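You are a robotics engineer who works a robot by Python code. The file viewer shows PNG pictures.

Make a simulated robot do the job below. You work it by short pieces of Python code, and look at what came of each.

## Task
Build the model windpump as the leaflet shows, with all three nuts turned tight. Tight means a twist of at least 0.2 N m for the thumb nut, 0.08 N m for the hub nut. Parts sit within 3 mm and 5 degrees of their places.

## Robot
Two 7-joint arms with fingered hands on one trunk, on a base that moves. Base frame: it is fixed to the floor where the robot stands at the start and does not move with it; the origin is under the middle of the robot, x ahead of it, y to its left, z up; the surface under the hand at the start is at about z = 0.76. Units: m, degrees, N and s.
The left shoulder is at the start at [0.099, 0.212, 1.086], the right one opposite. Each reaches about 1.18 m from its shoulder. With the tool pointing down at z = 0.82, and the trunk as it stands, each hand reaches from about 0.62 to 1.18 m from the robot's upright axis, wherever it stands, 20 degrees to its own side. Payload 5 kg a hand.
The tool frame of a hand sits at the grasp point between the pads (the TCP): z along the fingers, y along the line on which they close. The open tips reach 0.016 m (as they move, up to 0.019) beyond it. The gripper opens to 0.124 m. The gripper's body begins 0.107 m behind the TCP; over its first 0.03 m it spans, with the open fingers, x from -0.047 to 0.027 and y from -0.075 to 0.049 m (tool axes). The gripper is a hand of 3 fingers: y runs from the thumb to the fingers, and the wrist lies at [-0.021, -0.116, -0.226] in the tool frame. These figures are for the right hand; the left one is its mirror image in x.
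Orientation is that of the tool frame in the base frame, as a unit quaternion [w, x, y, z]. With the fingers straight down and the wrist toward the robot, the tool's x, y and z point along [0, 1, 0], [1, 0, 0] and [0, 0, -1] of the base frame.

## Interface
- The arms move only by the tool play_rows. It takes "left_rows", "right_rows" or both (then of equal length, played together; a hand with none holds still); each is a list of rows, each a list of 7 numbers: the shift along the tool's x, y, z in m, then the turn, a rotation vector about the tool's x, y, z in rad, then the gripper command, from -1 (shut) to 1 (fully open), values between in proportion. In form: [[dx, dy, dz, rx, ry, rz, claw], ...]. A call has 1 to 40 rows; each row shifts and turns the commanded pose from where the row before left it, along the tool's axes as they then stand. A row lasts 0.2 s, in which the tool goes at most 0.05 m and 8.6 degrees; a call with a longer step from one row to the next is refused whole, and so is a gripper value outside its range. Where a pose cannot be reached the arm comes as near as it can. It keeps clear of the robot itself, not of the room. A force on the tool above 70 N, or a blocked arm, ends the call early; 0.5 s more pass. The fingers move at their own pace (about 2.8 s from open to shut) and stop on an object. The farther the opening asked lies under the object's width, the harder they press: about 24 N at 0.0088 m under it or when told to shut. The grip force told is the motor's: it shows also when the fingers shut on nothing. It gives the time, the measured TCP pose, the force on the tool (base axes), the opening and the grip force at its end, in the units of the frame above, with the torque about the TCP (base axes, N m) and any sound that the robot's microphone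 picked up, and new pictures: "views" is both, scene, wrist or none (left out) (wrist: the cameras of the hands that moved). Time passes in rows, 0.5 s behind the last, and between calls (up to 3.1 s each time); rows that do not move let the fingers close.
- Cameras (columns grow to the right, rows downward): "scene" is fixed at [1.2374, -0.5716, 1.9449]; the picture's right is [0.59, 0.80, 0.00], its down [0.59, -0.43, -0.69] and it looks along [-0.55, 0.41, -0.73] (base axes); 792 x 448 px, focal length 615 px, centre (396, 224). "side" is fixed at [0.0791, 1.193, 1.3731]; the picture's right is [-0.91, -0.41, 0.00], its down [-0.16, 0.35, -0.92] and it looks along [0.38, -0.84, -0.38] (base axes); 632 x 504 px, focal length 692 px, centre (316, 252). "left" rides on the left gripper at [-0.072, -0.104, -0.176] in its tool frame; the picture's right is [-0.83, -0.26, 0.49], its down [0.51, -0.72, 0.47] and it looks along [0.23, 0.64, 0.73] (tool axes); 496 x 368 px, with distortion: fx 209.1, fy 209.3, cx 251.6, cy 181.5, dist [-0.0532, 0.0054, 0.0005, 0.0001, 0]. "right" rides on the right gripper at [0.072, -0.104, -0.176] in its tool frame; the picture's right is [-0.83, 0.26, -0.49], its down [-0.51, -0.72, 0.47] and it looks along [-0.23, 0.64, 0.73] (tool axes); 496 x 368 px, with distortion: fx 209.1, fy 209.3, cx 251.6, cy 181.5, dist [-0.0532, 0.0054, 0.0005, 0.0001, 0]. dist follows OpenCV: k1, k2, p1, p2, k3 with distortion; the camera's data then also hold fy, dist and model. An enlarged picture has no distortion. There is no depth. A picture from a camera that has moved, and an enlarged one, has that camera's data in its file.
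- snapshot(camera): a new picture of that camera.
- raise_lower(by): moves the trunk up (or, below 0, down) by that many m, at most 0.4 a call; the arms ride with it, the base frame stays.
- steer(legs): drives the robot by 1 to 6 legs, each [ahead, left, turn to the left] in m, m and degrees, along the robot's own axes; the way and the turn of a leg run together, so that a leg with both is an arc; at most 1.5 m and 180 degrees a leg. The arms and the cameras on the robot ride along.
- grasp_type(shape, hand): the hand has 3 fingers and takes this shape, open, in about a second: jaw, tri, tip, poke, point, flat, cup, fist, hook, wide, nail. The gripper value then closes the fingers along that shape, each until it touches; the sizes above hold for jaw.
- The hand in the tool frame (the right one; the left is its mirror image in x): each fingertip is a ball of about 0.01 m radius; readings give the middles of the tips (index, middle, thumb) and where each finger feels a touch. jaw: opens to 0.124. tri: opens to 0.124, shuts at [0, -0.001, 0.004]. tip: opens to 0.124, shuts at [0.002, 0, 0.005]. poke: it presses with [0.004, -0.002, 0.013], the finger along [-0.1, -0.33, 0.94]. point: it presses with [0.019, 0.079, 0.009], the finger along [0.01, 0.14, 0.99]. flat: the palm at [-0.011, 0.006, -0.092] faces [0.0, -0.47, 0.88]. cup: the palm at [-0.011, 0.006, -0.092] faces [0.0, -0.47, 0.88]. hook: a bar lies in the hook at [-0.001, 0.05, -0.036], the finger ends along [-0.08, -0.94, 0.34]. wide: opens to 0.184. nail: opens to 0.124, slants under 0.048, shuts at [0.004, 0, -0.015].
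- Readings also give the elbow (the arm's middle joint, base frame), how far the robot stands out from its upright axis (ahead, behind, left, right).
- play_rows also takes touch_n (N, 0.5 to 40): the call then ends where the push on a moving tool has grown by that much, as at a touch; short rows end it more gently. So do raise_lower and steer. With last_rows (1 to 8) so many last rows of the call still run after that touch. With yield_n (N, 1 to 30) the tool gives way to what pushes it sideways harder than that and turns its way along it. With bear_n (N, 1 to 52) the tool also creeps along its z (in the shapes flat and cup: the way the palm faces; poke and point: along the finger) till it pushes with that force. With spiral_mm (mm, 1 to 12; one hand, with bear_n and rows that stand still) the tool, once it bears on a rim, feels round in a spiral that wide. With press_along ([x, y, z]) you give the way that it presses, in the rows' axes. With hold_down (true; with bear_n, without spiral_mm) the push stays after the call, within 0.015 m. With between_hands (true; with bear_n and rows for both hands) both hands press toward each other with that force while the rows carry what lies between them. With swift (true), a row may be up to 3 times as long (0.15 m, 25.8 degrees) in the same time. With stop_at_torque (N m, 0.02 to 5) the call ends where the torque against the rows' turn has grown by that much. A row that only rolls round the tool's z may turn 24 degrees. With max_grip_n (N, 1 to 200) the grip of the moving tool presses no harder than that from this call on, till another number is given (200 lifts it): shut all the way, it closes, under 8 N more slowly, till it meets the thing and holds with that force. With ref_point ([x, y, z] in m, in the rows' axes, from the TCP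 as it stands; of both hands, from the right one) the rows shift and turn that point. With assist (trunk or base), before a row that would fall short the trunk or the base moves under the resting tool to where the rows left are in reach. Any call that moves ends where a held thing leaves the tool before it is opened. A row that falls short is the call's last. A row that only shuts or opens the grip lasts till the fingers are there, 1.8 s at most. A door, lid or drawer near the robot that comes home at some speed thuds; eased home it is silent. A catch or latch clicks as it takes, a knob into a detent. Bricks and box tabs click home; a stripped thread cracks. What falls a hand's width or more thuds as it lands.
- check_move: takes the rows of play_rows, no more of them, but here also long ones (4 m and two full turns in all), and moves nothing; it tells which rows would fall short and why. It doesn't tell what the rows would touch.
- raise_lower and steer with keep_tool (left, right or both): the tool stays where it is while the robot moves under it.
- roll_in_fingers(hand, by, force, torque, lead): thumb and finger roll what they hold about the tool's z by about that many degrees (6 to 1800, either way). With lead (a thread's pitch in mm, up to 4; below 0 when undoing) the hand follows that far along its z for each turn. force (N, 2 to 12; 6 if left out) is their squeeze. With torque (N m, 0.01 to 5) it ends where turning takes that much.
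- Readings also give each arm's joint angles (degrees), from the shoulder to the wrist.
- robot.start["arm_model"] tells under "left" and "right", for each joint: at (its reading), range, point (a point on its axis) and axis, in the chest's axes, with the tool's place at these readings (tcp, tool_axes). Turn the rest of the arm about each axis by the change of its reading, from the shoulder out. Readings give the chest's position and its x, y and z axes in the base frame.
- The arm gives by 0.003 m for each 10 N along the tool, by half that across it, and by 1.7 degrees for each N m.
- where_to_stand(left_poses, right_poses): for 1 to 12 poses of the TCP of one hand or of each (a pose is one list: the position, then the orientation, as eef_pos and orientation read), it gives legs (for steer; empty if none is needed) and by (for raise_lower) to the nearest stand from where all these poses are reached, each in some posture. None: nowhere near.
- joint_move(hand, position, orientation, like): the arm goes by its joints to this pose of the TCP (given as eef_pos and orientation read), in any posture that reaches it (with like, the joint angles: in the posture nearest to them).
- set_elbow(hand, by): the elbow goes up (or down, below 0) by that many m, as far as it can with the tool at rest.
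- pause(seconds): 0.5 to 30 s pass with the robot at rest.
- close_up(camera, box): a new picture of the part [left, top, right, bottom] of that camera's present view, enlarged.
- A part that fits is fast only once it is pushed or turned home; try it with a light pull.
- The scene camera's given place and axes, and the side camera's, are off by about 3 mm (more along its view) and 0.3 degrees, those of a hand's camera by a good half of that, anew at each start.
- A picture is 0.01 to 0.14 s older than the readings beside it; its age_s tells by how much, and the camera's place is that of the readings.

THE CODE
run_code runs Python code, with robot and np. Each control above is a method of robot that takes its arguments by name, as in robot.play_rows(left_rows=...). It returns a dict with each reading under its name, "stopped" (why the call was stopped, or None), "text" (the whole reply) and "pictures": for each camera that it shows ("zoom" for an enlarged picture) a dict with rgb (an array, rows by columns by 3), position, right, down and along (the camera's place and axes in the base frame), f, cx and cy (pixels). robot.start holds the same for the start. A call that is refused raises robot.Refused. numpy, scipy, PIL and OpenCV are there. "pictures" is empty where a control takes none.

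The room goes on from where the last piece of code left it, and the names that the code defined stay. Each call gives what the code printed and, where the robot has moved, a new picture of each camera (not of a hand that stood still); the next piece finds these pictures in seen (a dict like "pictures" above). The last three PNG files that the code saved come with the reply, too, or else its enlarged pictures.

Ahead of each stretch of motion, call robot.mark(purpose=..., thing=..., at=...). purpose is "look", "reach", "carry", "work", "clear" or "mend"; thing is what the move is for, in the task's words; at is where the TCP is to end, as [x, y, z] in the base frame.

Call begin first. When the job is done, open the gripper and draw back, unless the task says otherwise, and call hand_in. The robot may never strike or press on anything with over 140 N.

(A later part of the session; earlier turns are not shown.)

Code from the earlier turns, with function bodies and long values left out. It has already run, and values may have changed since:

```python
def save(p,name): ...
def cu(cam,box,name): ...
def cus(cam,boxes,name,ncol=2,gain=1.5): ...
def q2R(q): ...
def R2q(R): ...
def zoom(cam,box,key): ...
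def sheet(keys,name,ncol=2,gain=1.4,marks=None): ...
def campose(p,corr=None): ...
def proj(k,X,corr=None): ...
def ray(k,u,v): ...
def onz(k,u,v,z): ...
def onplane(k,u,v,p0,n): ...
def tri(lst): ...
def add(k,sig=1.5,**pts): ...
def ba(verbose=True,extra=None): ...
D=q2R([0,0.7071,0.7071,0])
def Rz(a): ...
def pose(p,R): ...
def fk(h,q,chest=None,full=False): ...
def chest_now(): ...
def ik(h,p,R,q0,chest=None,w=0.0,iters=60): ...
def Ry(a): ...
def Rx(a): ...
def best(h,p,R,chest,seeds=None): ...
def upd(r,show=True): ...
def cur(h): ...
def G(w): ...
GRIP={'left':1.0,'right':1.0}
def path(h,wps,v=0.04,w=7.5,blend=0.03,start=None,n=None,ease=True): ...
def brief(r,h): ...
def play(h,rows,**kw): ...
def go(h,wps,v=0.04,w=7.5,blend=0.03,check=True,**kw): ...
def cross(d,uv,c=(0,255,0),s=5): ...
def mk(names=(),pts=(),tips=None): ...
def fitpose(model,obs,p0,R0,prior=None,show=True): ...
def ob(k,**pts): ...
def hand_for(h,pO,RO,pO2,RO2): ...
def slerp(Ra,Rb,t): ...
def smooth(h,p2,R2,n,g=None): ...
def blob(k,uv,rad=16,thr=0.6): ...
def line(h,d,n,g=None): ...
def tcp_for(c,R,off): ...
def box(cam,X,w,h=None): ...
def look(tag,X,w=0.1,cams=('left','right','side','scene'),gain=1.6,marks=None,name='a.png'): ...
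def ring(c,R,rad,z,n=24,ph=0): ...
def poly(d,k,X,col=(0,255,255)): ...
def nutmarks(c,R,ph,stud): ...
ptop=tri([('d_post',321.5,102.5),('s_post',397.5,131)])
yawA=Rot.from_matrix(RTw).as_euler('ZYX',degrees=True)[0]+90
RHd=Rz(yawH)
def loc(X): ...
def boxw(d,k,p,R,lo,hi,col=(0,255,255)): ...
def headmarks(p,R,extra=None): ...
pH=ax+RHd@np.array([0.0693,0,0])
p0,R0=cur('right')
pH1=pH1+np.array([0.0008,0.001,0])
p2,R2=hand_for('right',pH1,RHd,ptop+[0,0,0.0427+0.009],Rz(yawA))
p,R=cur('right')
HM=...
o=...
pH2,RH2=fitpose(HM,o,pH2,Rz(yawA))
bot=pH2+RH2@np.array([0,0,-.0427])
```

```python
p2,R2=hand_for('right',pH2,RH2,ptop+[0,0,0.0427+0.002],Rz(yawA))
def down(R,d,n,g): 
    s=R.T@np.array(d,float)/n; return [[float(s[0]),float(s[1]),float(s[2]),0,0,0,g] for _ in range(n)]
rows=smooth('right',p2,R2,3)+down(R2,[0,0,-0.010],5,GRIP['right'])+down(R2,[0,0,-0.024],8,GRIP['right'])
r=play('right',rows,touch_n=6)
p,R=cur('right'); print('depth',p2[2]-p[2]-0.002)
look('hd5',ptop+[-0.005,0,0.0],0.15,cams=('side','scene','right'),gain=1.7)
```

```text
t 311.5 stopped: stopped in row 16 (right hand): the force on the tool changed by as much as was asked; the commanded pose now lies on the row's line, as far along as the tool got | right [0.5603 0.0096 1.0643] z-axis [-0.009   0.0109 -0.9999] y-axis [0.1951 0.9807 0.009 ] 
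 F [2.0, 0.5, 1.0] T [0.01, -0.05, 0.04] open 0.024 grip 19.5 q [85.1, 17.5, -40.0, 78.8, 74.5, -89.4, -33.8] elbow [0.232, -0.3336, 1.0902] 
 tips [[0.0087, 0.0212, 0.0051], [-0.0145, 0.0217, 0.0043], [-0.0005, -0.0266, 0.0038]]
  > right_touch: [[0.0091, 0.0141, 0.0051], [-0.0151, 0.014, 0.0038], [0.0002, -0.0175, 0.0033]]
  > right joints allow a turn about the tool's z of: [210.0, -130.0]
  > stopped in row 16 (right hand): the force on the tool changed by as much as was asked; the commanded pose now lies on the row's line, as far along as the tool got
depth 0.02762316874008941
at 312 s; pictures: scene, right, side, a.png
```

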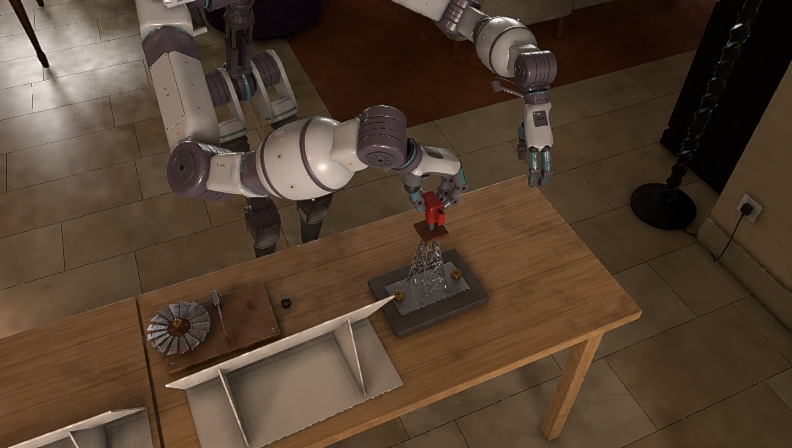

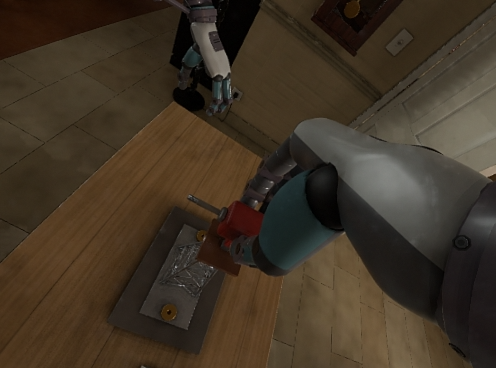

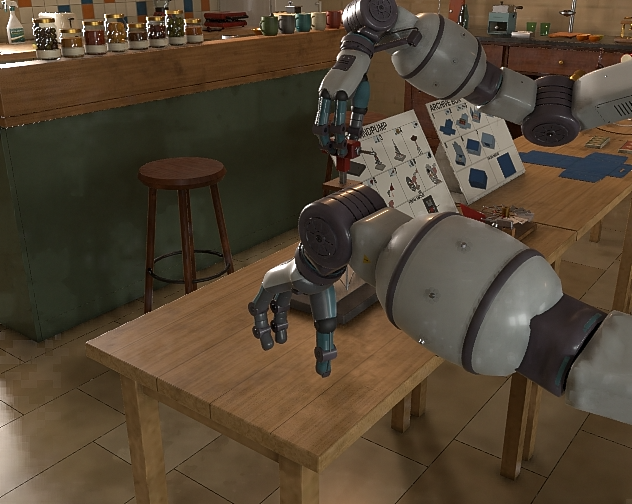

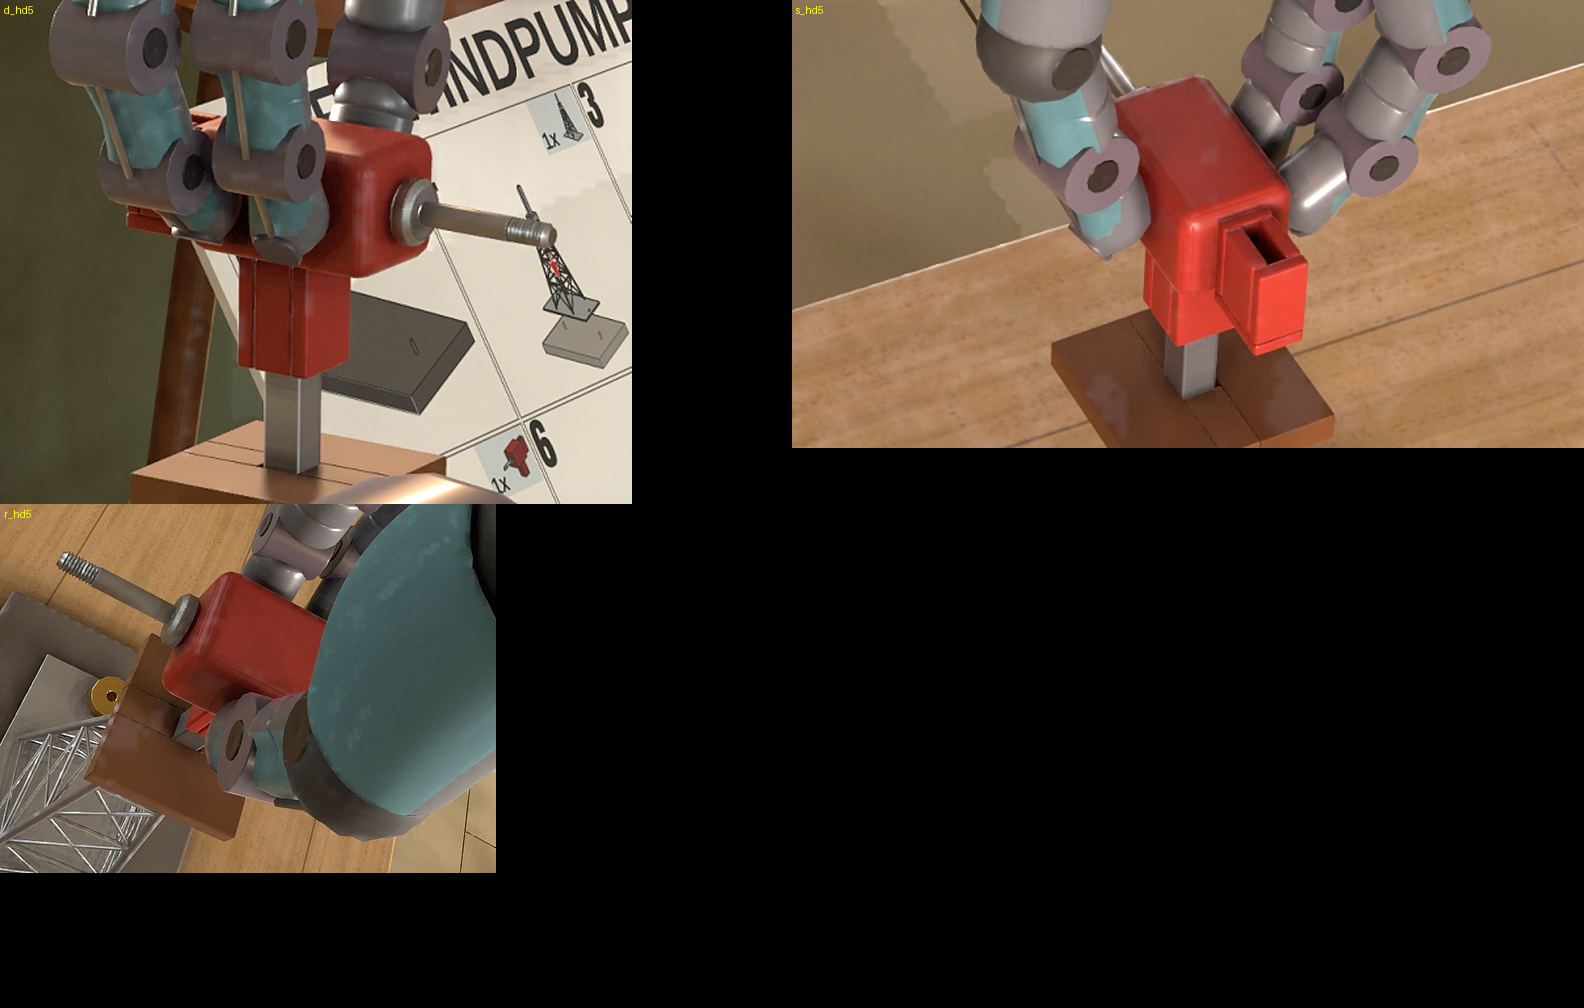

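```python
robot.mark(purpose='work',thing='head',at=cur('right')[0].tolist())
r=play('right',[[0,0,0,0,0,0,GRIP['right']]]*6,bear_n=12)
look('hd6',ptop+[-0.005,0,0.0],0.15,cams=('side',),gain=1.7)
# tail geometry
for nm,l in dict(finTop=[('d_tray2',70,100),('r_tl',469,288),('r_head',349,81)],finBot=[('d_tray2',60,258),('s_tray',418,338)],blkFT=[('s_hd',137,223),('r_tl',101,158),('d_hd3',527,367)],blkRT=[('s_hd',166,327),('r_tl',201,194),('d_hd3',413,348)]).items():
    X=tri(l); print(nm,X,[np.round(proj(k,X)-[u,v],1) for k,u,v in l])
```

```text
t 313.0 stopped: None | right [0.5586 0.0114 1.0643] z-axis [-0.007   0.0107 -0.9999] y-axis [0.1951 0.9807 0.0092] 
 F [2.8, -1.2, 11.6] T [-0.02, -0.03, 0.0] open 0.0247 grip 20.2 q [85.0, 17.5, -40.0, 78.8, 74.4, -89.2, -34.0] elbow [0.2311, -0.3354, 1.0902] 
 tips [[0.01, 0.0204, 0.0046], [-0.0145, 0.0217, 0.0043], [-0.0005, -0.0266, 0.0038]]
  > right_touch: [[0.0085, 0.0135, 0.0052], [-0.0154, 0.014, 0.0035], [0.0, -0.0176, 0.0041]]
  > right joints allow a turn about the tool's z of: [210.0, -130.0]
finTop [ 0.4323 -0.4388  0.8316] [array([-0.7,  0.7]), array([ 3.4, -1. ]), array([-0.1,  3. ])]
finBot [ 0.431  -0.4382  0.773 ] [array([-0.2,  0.1]), array([-0.1, -0.1])]
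blkFT [ 0.2973 -0.4085  0.815 ] [array([-0.8, -1.1]), array([6.8, 0.2]), array([6.2, 2.4])]
blkRT [ 0.3332 -0.4167  0.8126] [array([-1. , -3.8]), array([4.7, 1.9]), array([2.3, 4.1])]
at 313 s; pictures: scene, side, a.png
```

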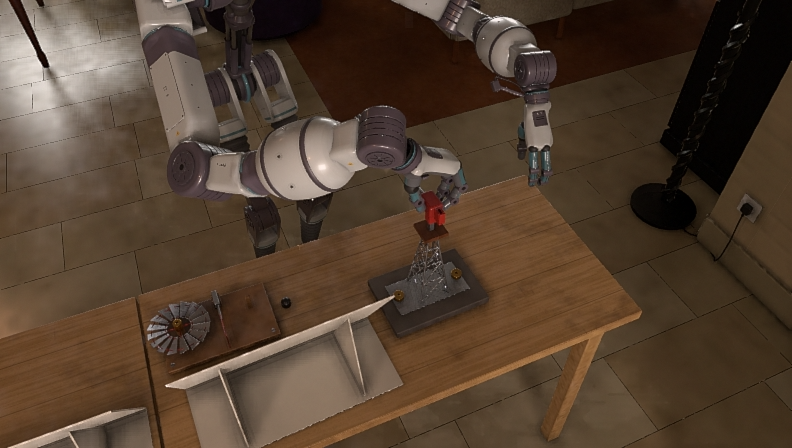

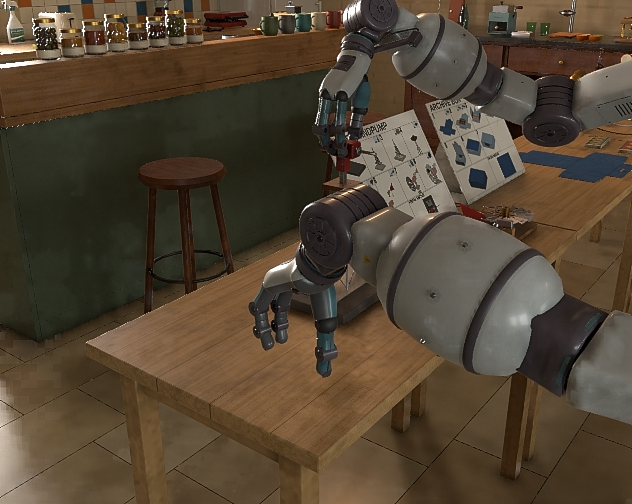

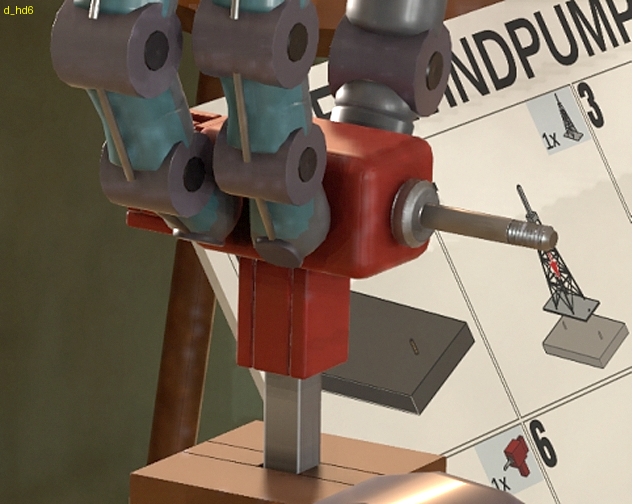

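```python
p,R=cur('right'); RTl=Rz(-12.8+90)@D
hv=np.array([0.314,-0.412,0.865])
robot.mark(purpose='clear',thing='head',at=(p+[0,0,0.05]).tolist())
GRIP['right']=G(0.05)
rows=[[0,0,-0.002,0,0,0,G(0.05)]]
allrows=path('right',[(p+[0,0,0.05],R),(np.array([0.47,-0.14,1.10]),RTl),(hv+[0.02,0.03,0.09],RTl,G(0.036)),(hv,RTl,G(0.036))],v=0.04,blend=0.03,start=(p+[0,0,0.002],R))
r=play('right',rows+allrows[:3])
robot.mark(purpose='reach',thing='tail',at=[0.314,-0.412,0.812])
r=play('right',allrows[3:])
tc_=np.array([0.33,-0.415,0.80])
zoom('right',box('right',[0.315,-0.412,0.8],0.1),'r_t1'); zoom('scene',box('scene',tc_+[0.03,0,0],0.2),'s_t1'); zoom('side',box('side',tc_,0.15),'d_t1'); zoom('right',box('right',[0.355,-0.351,0.8],0.1),'r_peg')
sheet(['r_t1','s_t1','d_t1','r_peg'],'a.png',gain=1.8)
look('hd7',ptop+[-0.005,0,0.0],0.16,cams=('side','scene'),gain=1.7,name='b.png')
```

```text
t 314.4 stopped: None | right [ 0.5414 -0.0172  1.1049] z-axis [-0.0109  0.0112 -0.9999] y-axis [0.2049 0.9787 0.0087] 
 F [0.3, 1.2, 0.4] T [-0.05, 0.02, 0.01] open 0.0493 grip 0.1 q [86.0, 20.3, -37.8, 83.2, 76.6, -92.9, -31.0] elbow [0.2287, -0.3537, 1.102] 
 tips [[0.0073, 0.0349, 0.0049], [-0.0153, 0.0342, 0.0045], [0.0001, -0.0355, 0.0027]]
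  > right joints allow a turn about the tool's z of: [210.0, -130.0]
t 317.8 stopped: None | right [ 0.3105 -0.4107  0.8588] z-axis [ 0.  0. -1.] y-axis [0.2286 0.9735 0.    ] 
 F [0.6, 0.2, 0.9] T [0.01, 0.0, -0.03] open 0.0375 grip 0.2 q [30.0, 60.3, -8.4, 104.4, 93.6, -78.3, -61.5] elbow [-0.1286, -0.623, 1.0484] 
 tips [[0.0082, 0.0267, 0.0049], [-0.0148, 0.0283, 0.0055], [0.0002, -0.0285, 0.0029]]
  > right joints allow a turn about the tool's z of: [140.0, -140.0]
at 318 s; pictures: scene, right, side, a.png, b.png
```

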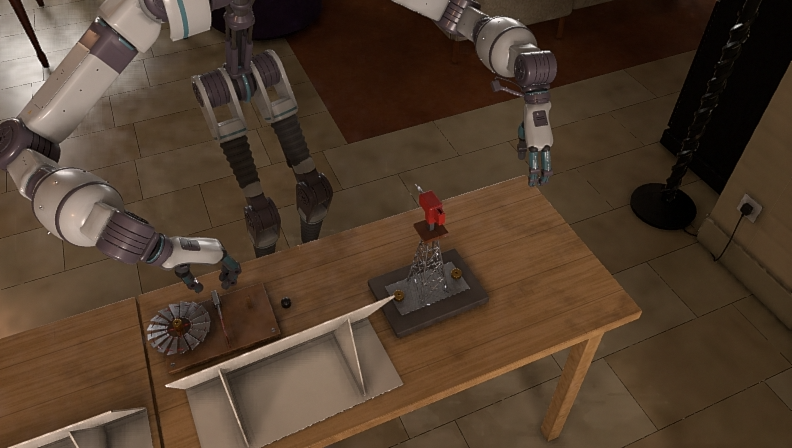

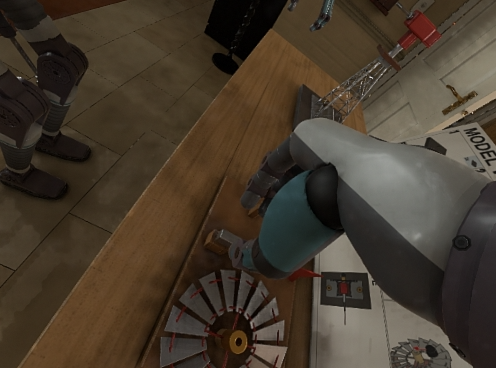

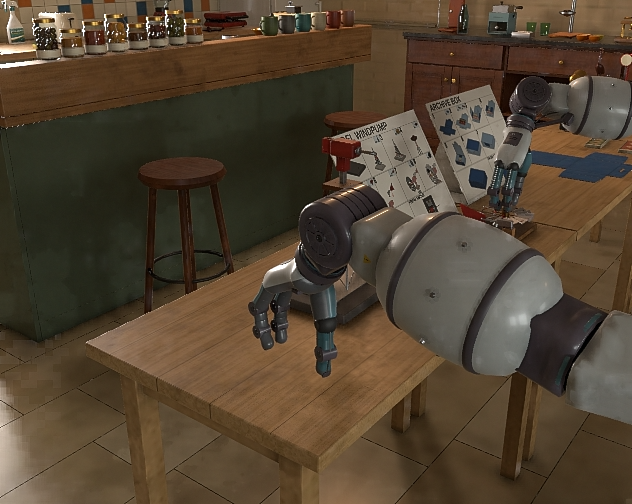

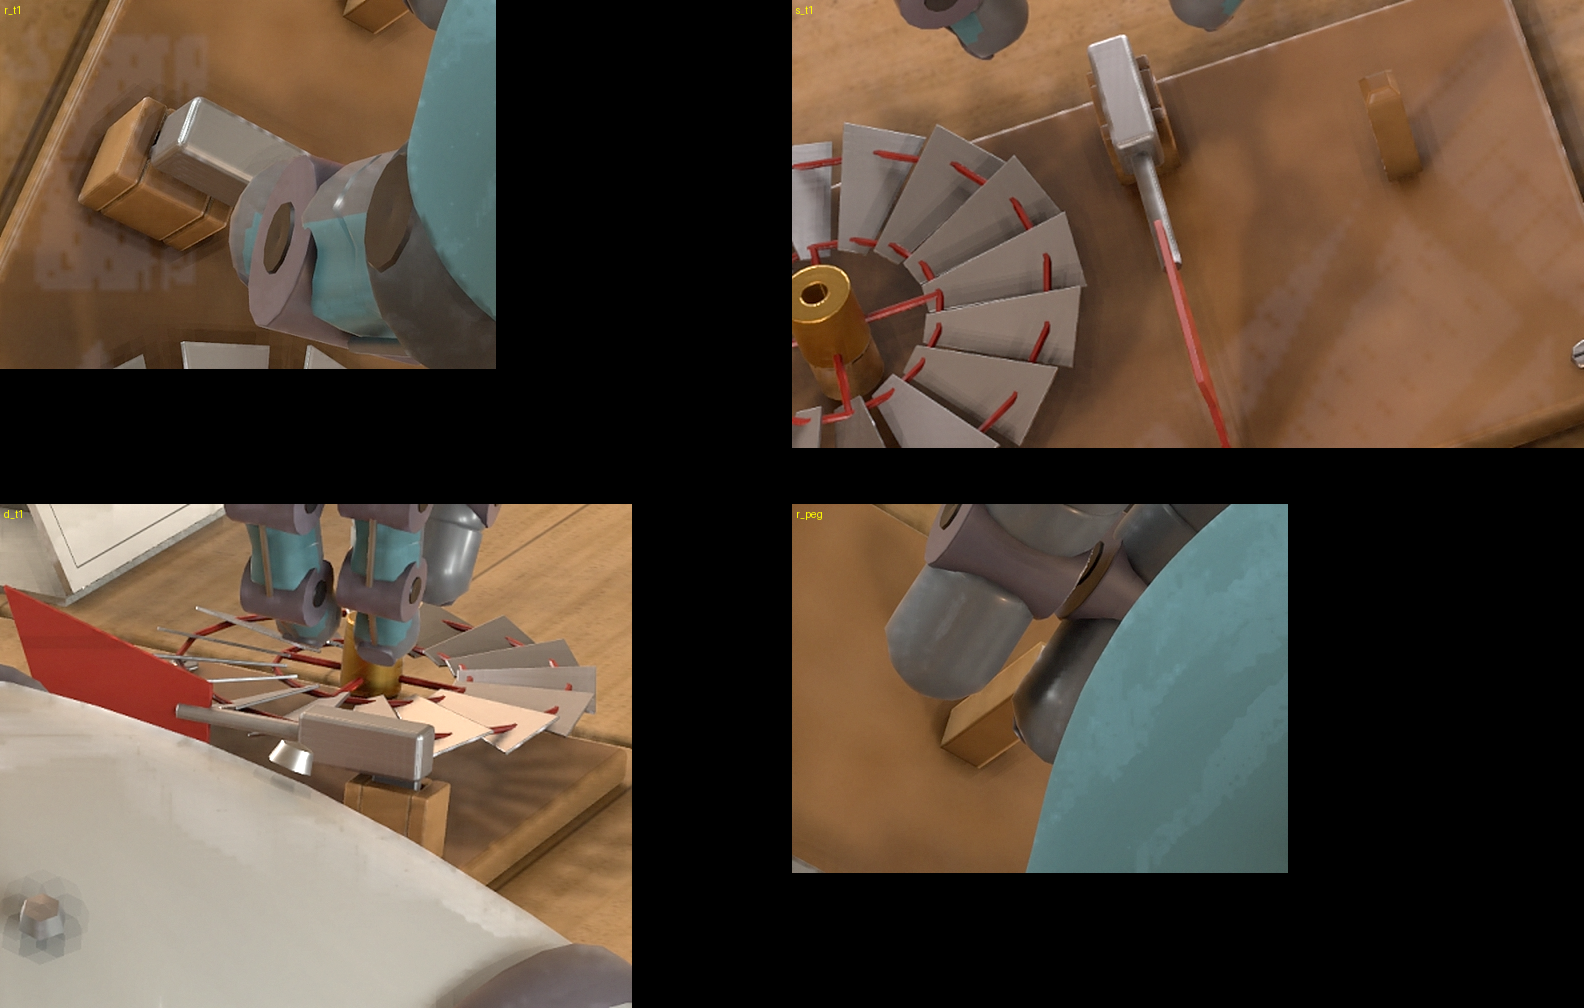

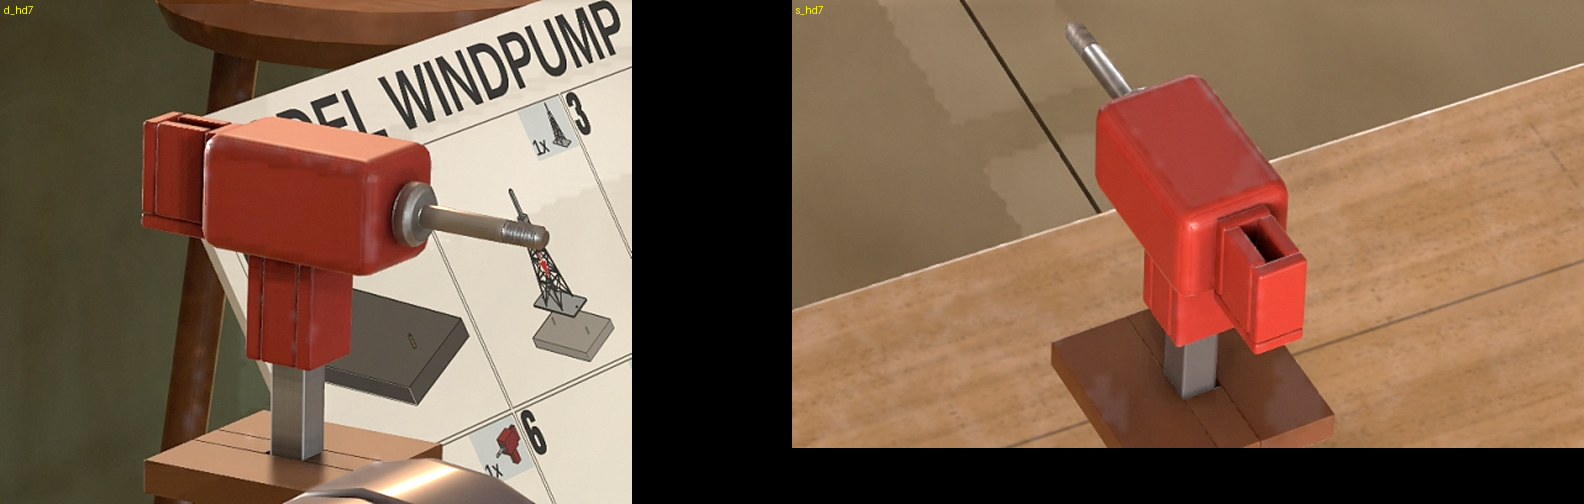

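```python
o=ob('d_hd7',ax=(544,237),sRL=(247,359),sFL=(310,370),sFR=(351,355),tBL=(142,227),tTL=(143,120),tTR=(173,112))+ob('s_hd7',sRR=(385,347),sFR=(352,298),tTL=(515,258),tTR=(467,270),tBL=(510,341),tBR=(463,354),ax=(281,29))
pHd,RHf=fitpose(HM,o,ptop+[0,0,0.015],Rz(yawA)); print((pHd-ptop)*1000)
for uv in [(448,227),(466,221),(472,263),(491,256)]: print('slot',np.round(RHf.T@(onz('s_hd7',*uv,pHd[2]+0.0143)-pHd)*1000,1))
print('peg top',onplane('s_t1',590,88,pH,RHd[:,0]))
ft=tri([('d_t1',6,82),('r_tl',469,288),('s_t1',410,381),('d_tray2',70,100)]); print('fin',ft)
rod=tri([('d_t1',177,206),('s_t1',384,263),('r_tl',294,237)]); print('rod',rod)
f0=tri([('d_t1',427,222),('s_t1',315,41),('r_t1',183,118),('r_tl',97,158)]); print('front top',f0)
d=ft-f0; yawL=np.degrees(np.arctan2(d[1],d[0])); print(yawL)
RL=Rz(yawL); pL=f0+RL@np.array([0.0075,0,-0.016])
def tailmarks(p,R,extra=None):
    def f(k,d):
        boxw(d,k,p,R,(-7.5,-6,0),(32.5,6,16)); boxw(d,k,p,R,(-7,-2.5,-27),(7,2.5,0),(0,255,0))
        for n in ('fin','rod'): cross(d,proj(k,p+R@np.array(LM[n])),(255,255,0))
        if extra: extra(k,d)
    return f
LM=dict(fin=RL.T@(ft-pL),rod=RL.T@(rod-pL)); print(pL,LM)
sheet(['r_t1','s_t1','d_t1','r_tl'],'a.png',gain=1.8,marks=tailmarks(pL,RL))
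```

```text
pos [0.5615 0.0089 1.0586] ypr [-10.3997  -0.855    0.045 ] zaxis [-0.0148  0.0019  0.9999] 
res [-1.5  0.2  4.7  0.5  1.6  1.6 -1.1  0.6  2.  -0.1  2.7 -2.4 -0.2 -3.4  0.4 -2.1  1.   2.1 -0.5  0.6  3.4  4.3 -0.9 -1.9  2.7  0.8  1.   0.8]
[-1.0633 -0.3494 14.4633]
slot [27.6 -3.1 13.9]
slot [27.7  2.  13.9]
slot [41.2 -3.7 13.7]
slot [41.1  1.7 13.7]
peg top [ 0.3555 -0.351   0.8087]
fin [ 0.4321 -0.4387  0.8317]
rod [ 0.3728 -0.4253  0.804 ]
front top [ 0.2958 -0.4083  0.8141]
-12.565489803123297
[ 0.3031 -0.41    0.7981] {'fin': array([0.1321, 0.    , 0.0335]), 'rod': array([0.0714, 0.0002, 0.0059])}
at 318 s; pictures: a.png
```

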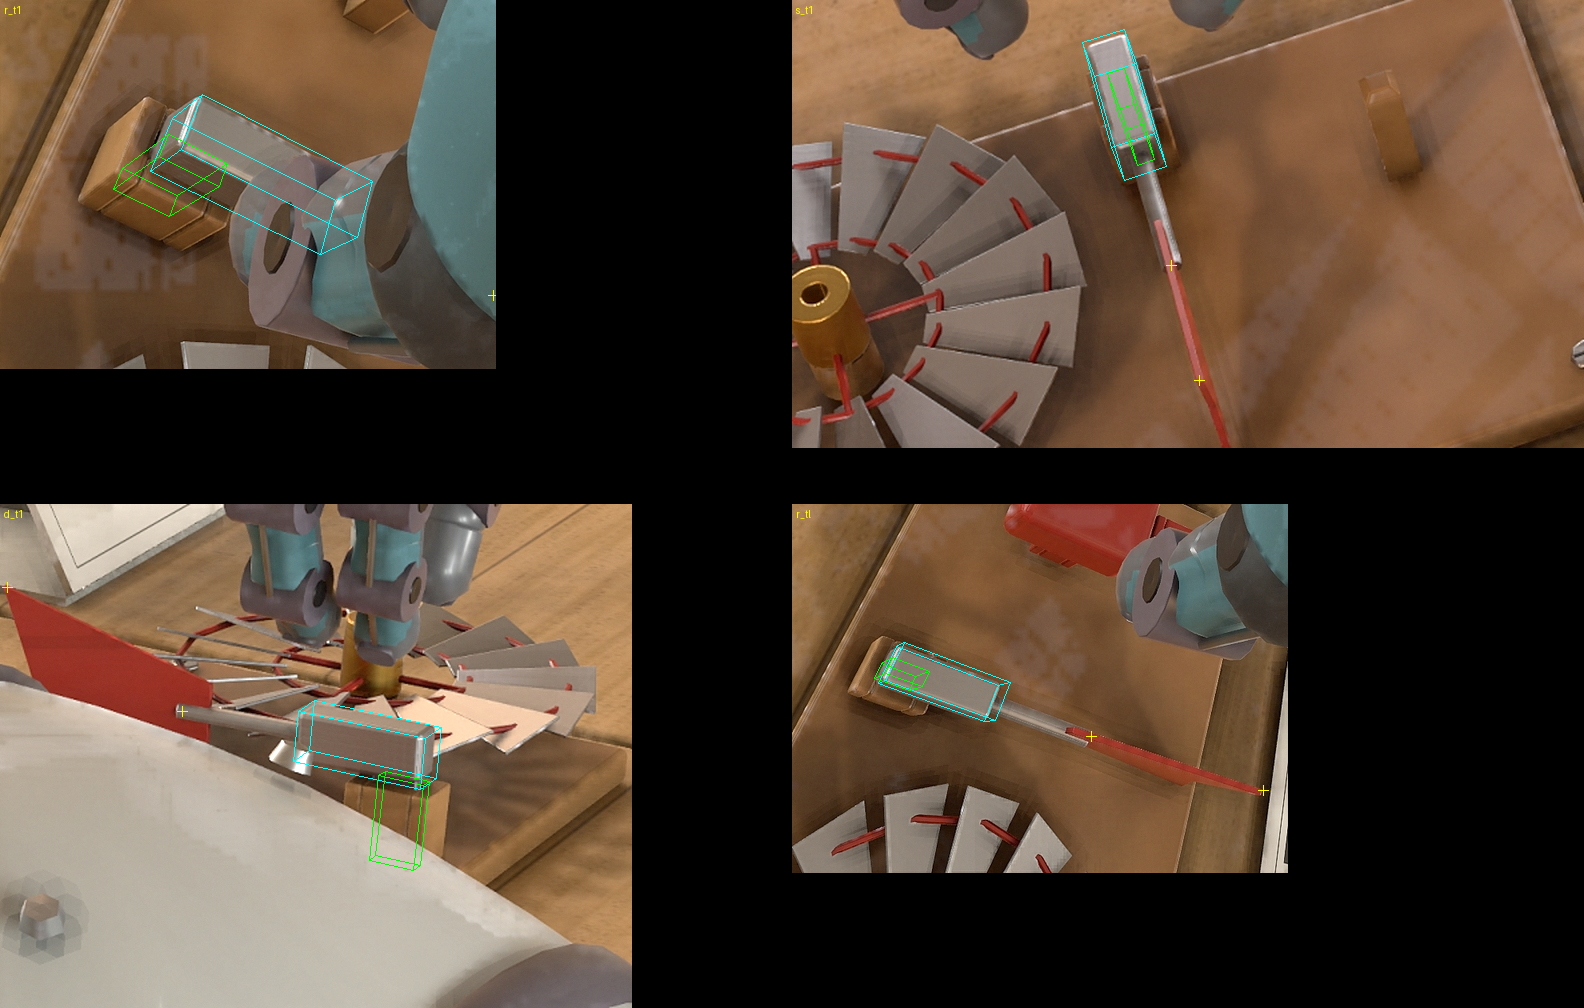

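```python
RTl=Rz(yawL+90)@D
pg=pL+RL@np.array([0.0085,0.001,0.0137]); print(pg)
rows=path('right',[(pg+[0,0,0.025],RTl,G(0.024)),(pg+[0,0,0.012],RTl,G(0.024))],v=0.012,blend=0.006)
r=play('right',rows)
p,R=cur('right'); print((p-pg)*1000)
r=play('right',line('right',pg-p,3),touch_n=4)
r=play('right',[[0,0,0,0,0,0,-1]]*3,max_grip_n=14)
look('t2',pL+[0.01,0,0],0.14,cams=('side','scene','right'),gain=1.9,marks=tailmarks(pL,RL))
```

```text
[ 0.3116 -0.4108  0.8118]
t 319.1 stopped: None | right [ 0.3107 -0.4111  0.825 ] z-axis [-0.002   0.0002 -1.    ] y-axis [ 0.2206  0.9754 -0.0002] 
 F [0.6, -0.6, -0.1] T [0.0, 0.01, 0.01] open 0.0235 grip 0.1 q [29.5, 58.7, -9.9, 102.2, 92.1, -77.2, -64.3] elbow [-0.1261, -0.6169, 1.0361] 
 tips [[0.0079, 0.0192, 0.0051], [-0.0141, 0.0206, 0.0041], [0.0, -0.02, 0.0021]]
  > right joints allow a turn about the tool's z of: [150.0, -140.0]
[-0.9277 -0.258  13.1507]
t 320.0 stopped: None | right [ 0.3131 -0.4098  0.8098] z-axis [-0.002   0.0002 -1.    ] y-axis [ 0.2206  0.9754 -0.0002] 
 F [-0.9, 0.7, 0.0] T [-0.01, 0.01, 0.04] open 0.0235 grip 0.1 q [29.4, 57.8, -10.6, 101.2, 91.3, -76.6, -65.2] elbow [-0.1266, -0.6107, 1.0283] 
 tips [[0.0082, 0.0207, 0.0055], [-0.0149, 0.022, 0.0046], [0.0007, -0.0232, 0.0031]]
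  > right joints allow a turn about the tool's z of: [230.0, -140.0]
t 321.6 stopped: None | right [ 0.3129 -0.4099  0.8102] z-axis [-0.0022 -0.0018 -1.    ] y-axis [ 0.2206  0.9754 -0.0022] 
 F [-1.0, -1.4, 0.7] T [-0.02, 0.03, 0.04] open 0.0049 grip 14.0 q [29.4, 57.8, -10.6, 101.2, 91.3, -76.6, -65.2] elbow [-0.1294, -0.6139, 1.0269] 
 tips [[0.0081, 0.0095, 0.0053], [-0.0163, 0.0105, 0.0047], [0.0002, -0.0154, 0.0032]]
  > right_touch: [[0.0077, 0.0037, 0.0042], [-0.0162, 0.0042, 0.0049], [-0.0003, -0.0084, 0.0034]]
  > right joints allow a turn about the tool's z of: [230.0, -140.0]
at 322 s; pictures: scene, right, side, a.png
```

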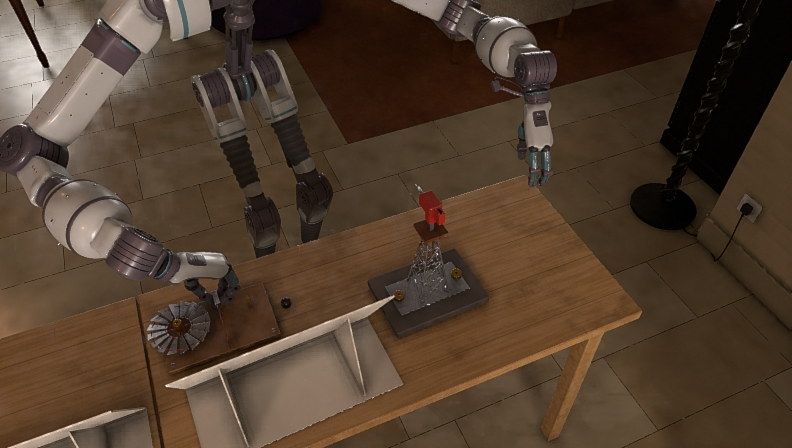

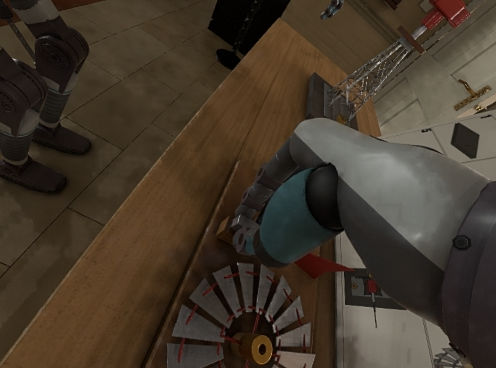

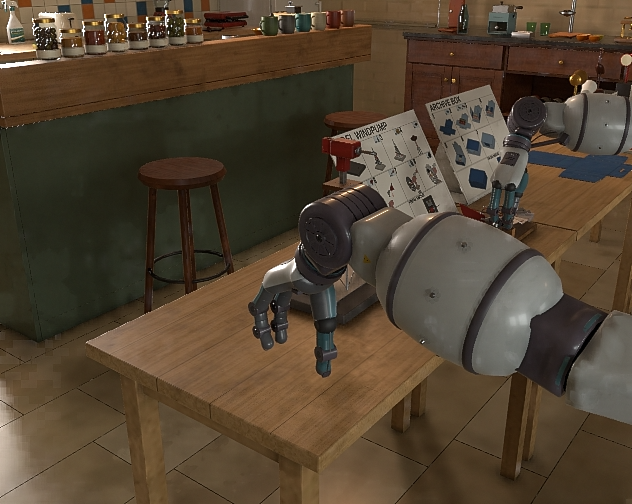

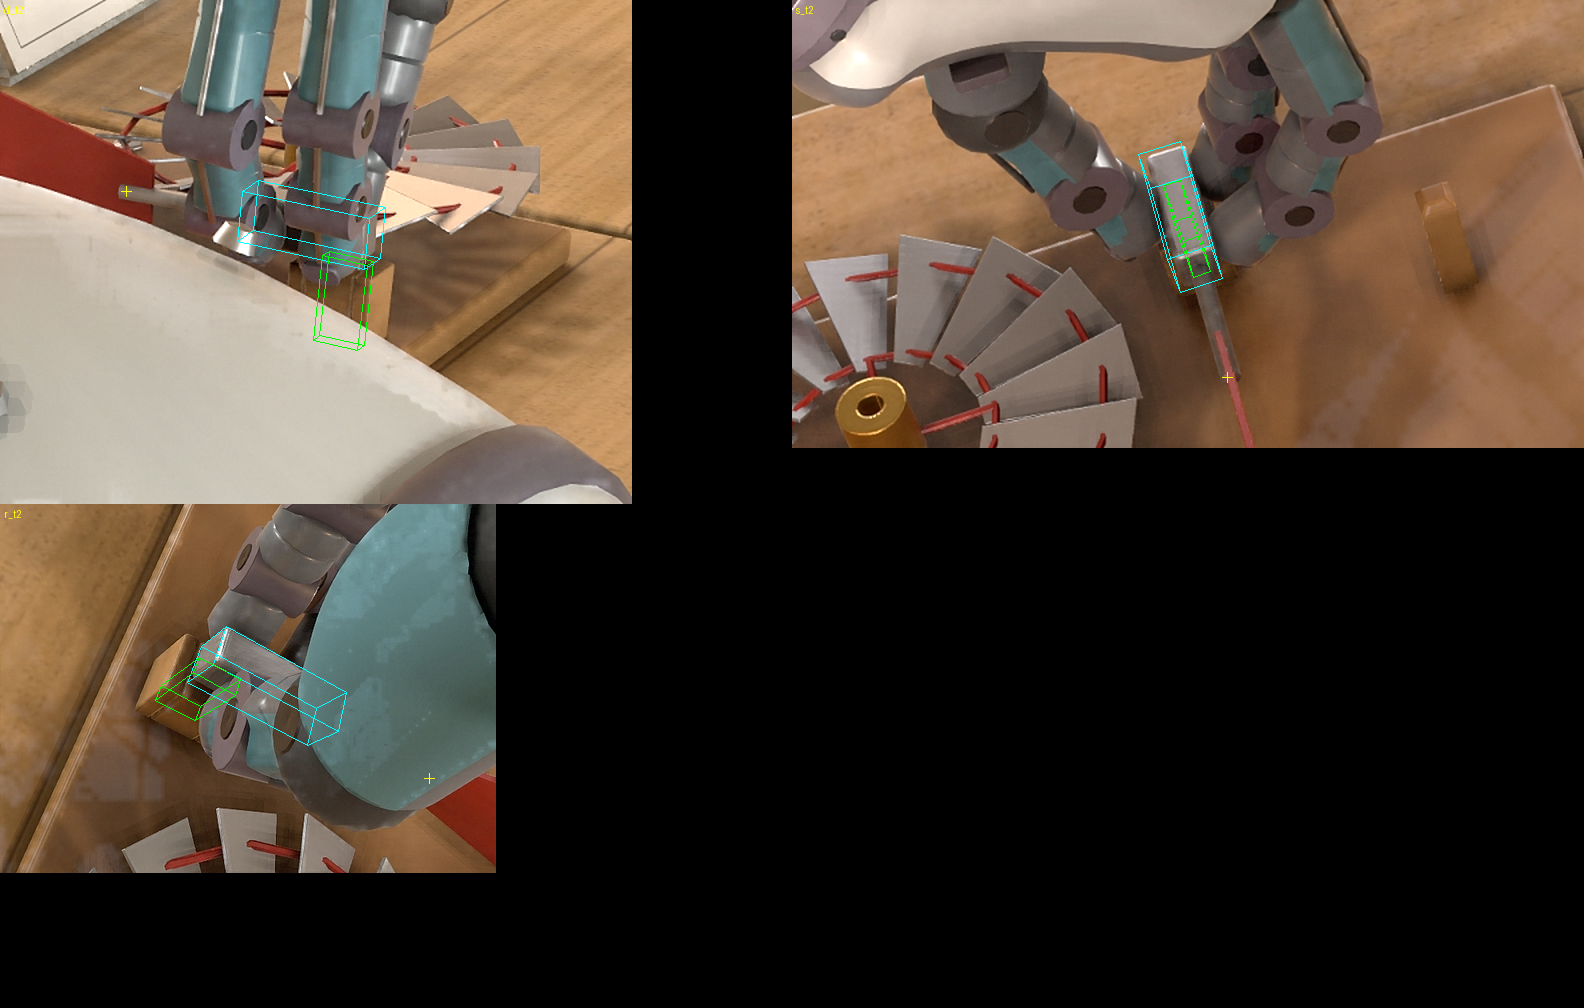

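```python
p0,R0=cur('right')
robot.mark(purpose='carry',thing='tail',at=[0.604,0.001,1.088])
r=play('right',line('right',[0,-0.0005,0.05],10),touch_n=10)
p,R=cur('right'); pL1=pL+(p-p0)
look('t3',pL1+[0.03,-0.007,0],0.2,cams=('side','scene','right'),gain=1.9,marks=tailmarks(pL1,RL))
```

```text
t 324.1 stopped: None | right [ 0.3116 -0.4113  0.8608] z-axis [-0.0022 -0.0018 -1.    ] y-axis [ 0.2206  0.9754 -0.0022] 
 F [-0.1, 0.2, -0.7] T [0.01, 0.03, 0.0] open 0.0047 grip 13.8 q [30.7, 60.3, -8.7, 104.2, 93.7, -78.9, -61.9] elbow [-0.1242, -0.6245, 1.0479] 
 tips [[0.0072, 0.0106, 0.0063], [-0.0163, 0.0105, 0.0047], [0.0002, -0.0154, 0.0032]]
  > right_touch: [[0.0078, 0.0036, 0.0048], [-0.0157, 0.0041, 0.0052], [-0.0003, -0.0078, 0.0039]]
  > right joints allow a turn about the tool's z of: [140.0, -140.0]
at 324 s; pictures: scene, right, side, a.png
```

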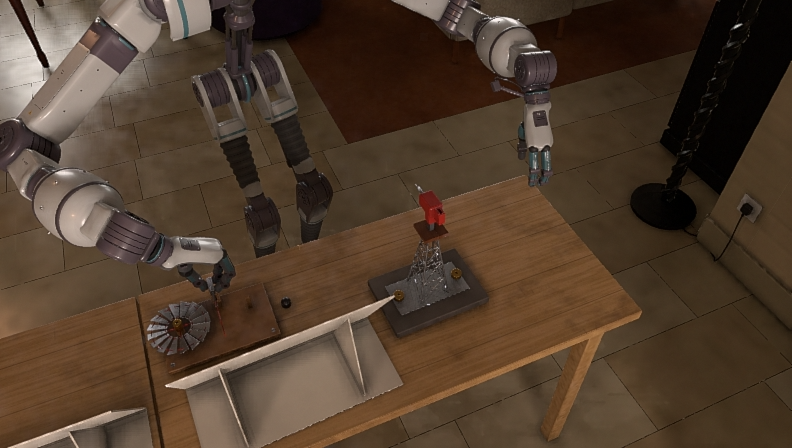

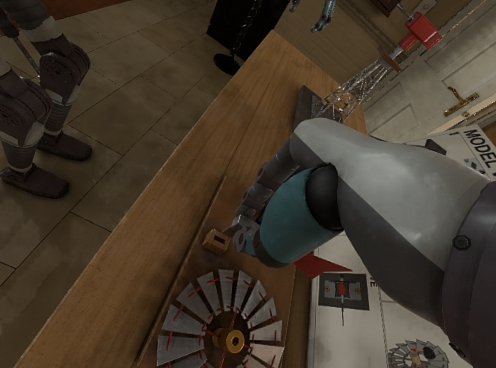

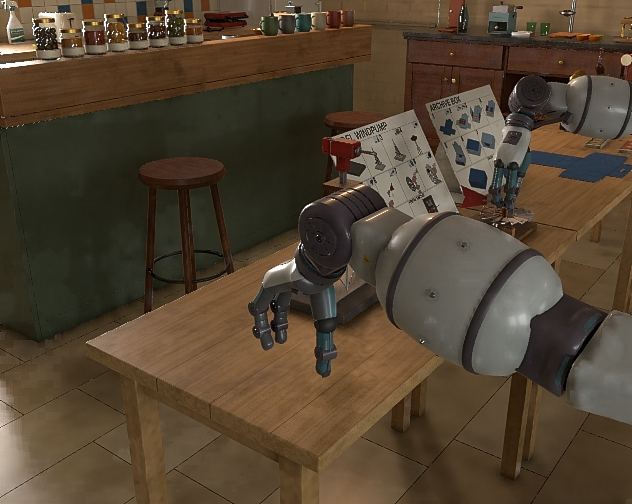

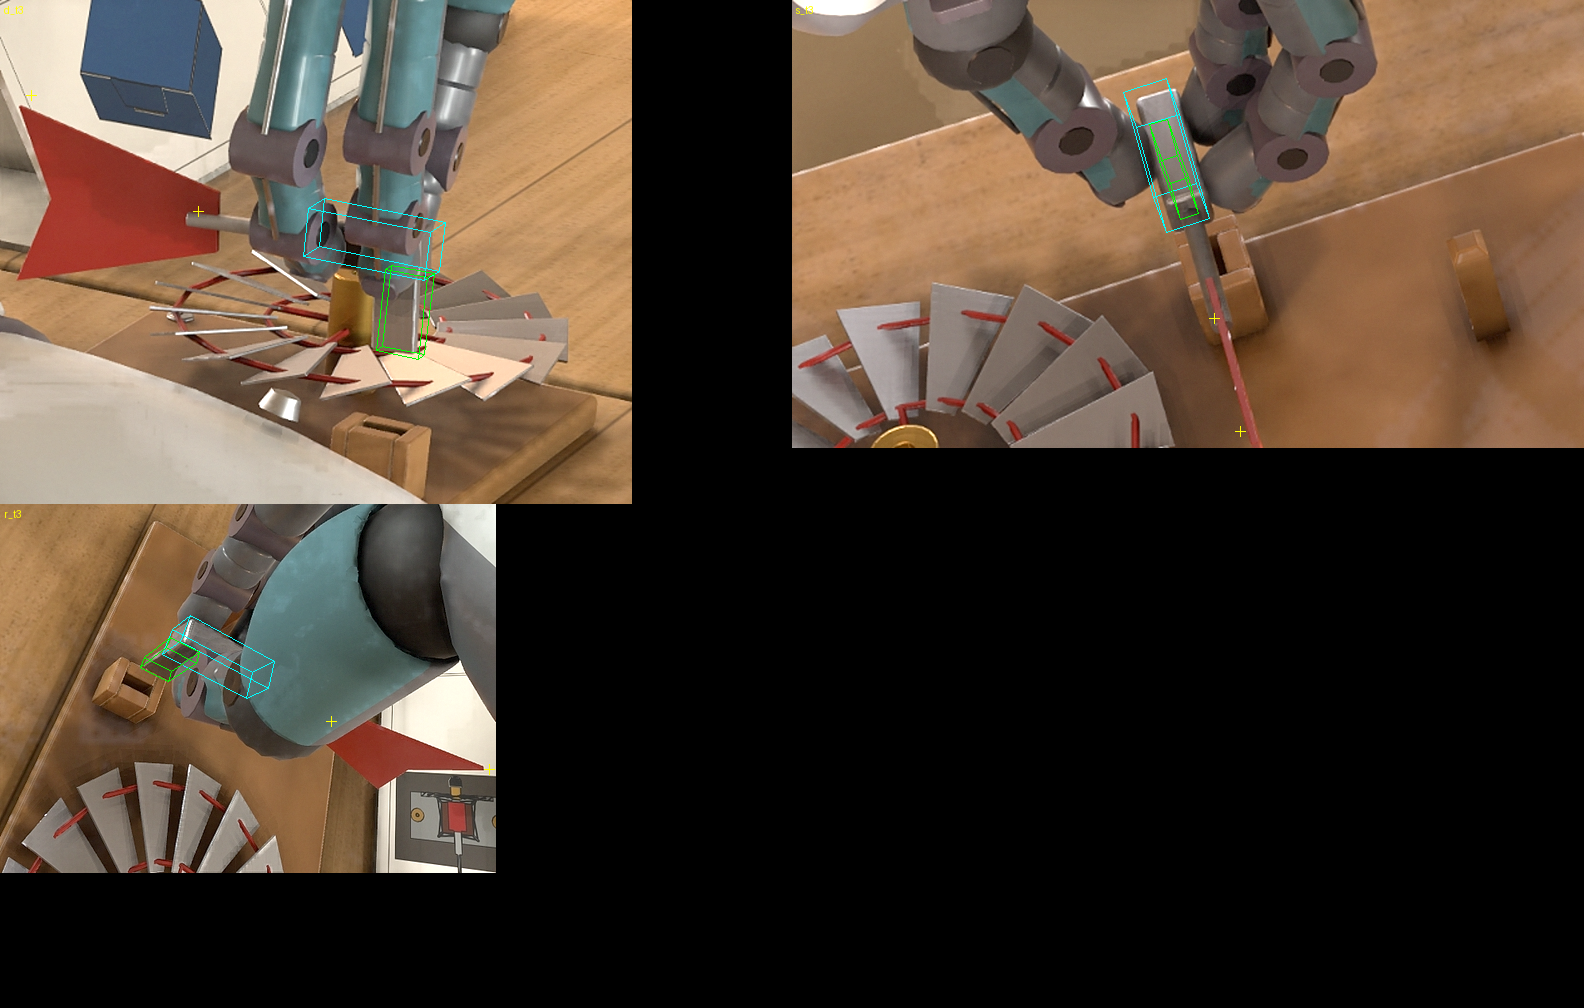

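```python
LM.update(finB=RL.T@(np.array([0.431,-0.4382,0.773])-pL),bFL=[-.0065,.002,-.026],bRL=[.0065,.002,-.026],bFR=[-.0065,-.002,-.026],bRR=[.0065,-.002,-.026],fTop=[-.0068,0,.016],rTop=[.031,0,.015])
# undo the droop in the holder: fin tips lie above each other
a=np.array(LM['fin'])-np.array(LM['finB']); droop=np.degrees(np.arctan2(a[0],a[2])); print('droop',droop)
for n in('fin','finB','rod'): LM[n]=Ry(-droop)@np.array(LM[n])
print(LM)
o=ob('d_t3',fin=(20,106),finB=(18,279),rod=(187,218),bRL=(372,346),bFL=(413,354))+ob('s_t3',fTop=(363,93),fin=(460,443))+ob('r_t3',fin=(484,264),finB=(380,283),fTop=(188,127))
pL1,RL1=fitpose(LM,o[:5]+o[5:6]+o[7:],pL1,RL)
slot=pHd+RHf@np.array([0.0344,0,0.0143]); print(slot)
p2,R2=hand_for('right',pL1,RL1,slot+[0,0,0.026+0.008],Rz(yawA))
r=go('right',[(np.array([0.37,-0.29,1.03]),R2),(p2+[-0.03,-0.06,0.03],R2),(p2+[0,0,0.018],R2),(p2,R2)],v=0.032,blend=0.03)
zoom('side',box('side',slot+[0.05,-0.01,0.03],0.2),'d_t4w'); zoom('scene',box('scene',slot+[0.05,-0.01,0.03],0.2),'s_t4w')
sheet(['d_t4w','s_t4w'],'b.png',gain=1.7)
look('t4',slot+[0,0,0.01],0.07,cams=('side','scene','right'),gain=1.8)
```

```text
droop 1.1229857998140675
{'fin': array([0.1314, 0.    , 0.0361]), 'rod': array([0.0713, 0.0002, 0.0073]), 'finB': array([ 0.1314,  0.0003, -0.0226]), 'bFL': [-0.0065, 0.002, -0.026], 'bRL': [0.0065, 0.002, -0.026], 'bFR': [-0.0065, -0.002, -0.026], 'bRR': [0.0065, -0.002, -0.026], 'fTop': [-0.0068, 0, 0.016], 'rTop': [0.031, 0, 0.015]}
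pos [ 0.3041 -0.4108  0.8482] ypr [-12.6067   2.6249  -1.8552] zaxis [0.0517 0.0216 0.9984] 
res [-0.2  1.3 -2.5 -0.6  2.5  0.2  3.3  3.4  1.8  1.9 -1.5  0.3  1.9  0.8  2.1  0.2  6.3 -1.9]
[0.5952 0.0027 1.0734]
t 329.0 stopped: None | right [0.6012 0.0023 1.1211] z-axis [ 0.0469  0.0298 -0.9985] y-axis [0.1825 0.9825 0.0379] 
 F [-0.4, 0.6, 0.3] T [0.04, -0.03, 0.04] open 0.0047 grip 13.9 q [91.1, 15.5, -38.7, 71.3, 75.2, -89.9, -39.0] elbow [0.2521, -0.3172, 1.1366] 
 tips [[0.008, 0.0103, 0.0058], [-0.0163, 0.0105, 0.0047], [0.0002, -0.0154, 0.0032]]
  > right_touch: [[0.0077, 0.004, 0.0043], [-0.0158, 0.0042, 0.0053], [-0.0002, -0.0078, 0.0036]]
  > right joints allow a turn about the tool's z of: [220.0, -70.0]
at 329 s; pictures: scene, right, side, b.png, a.png
```

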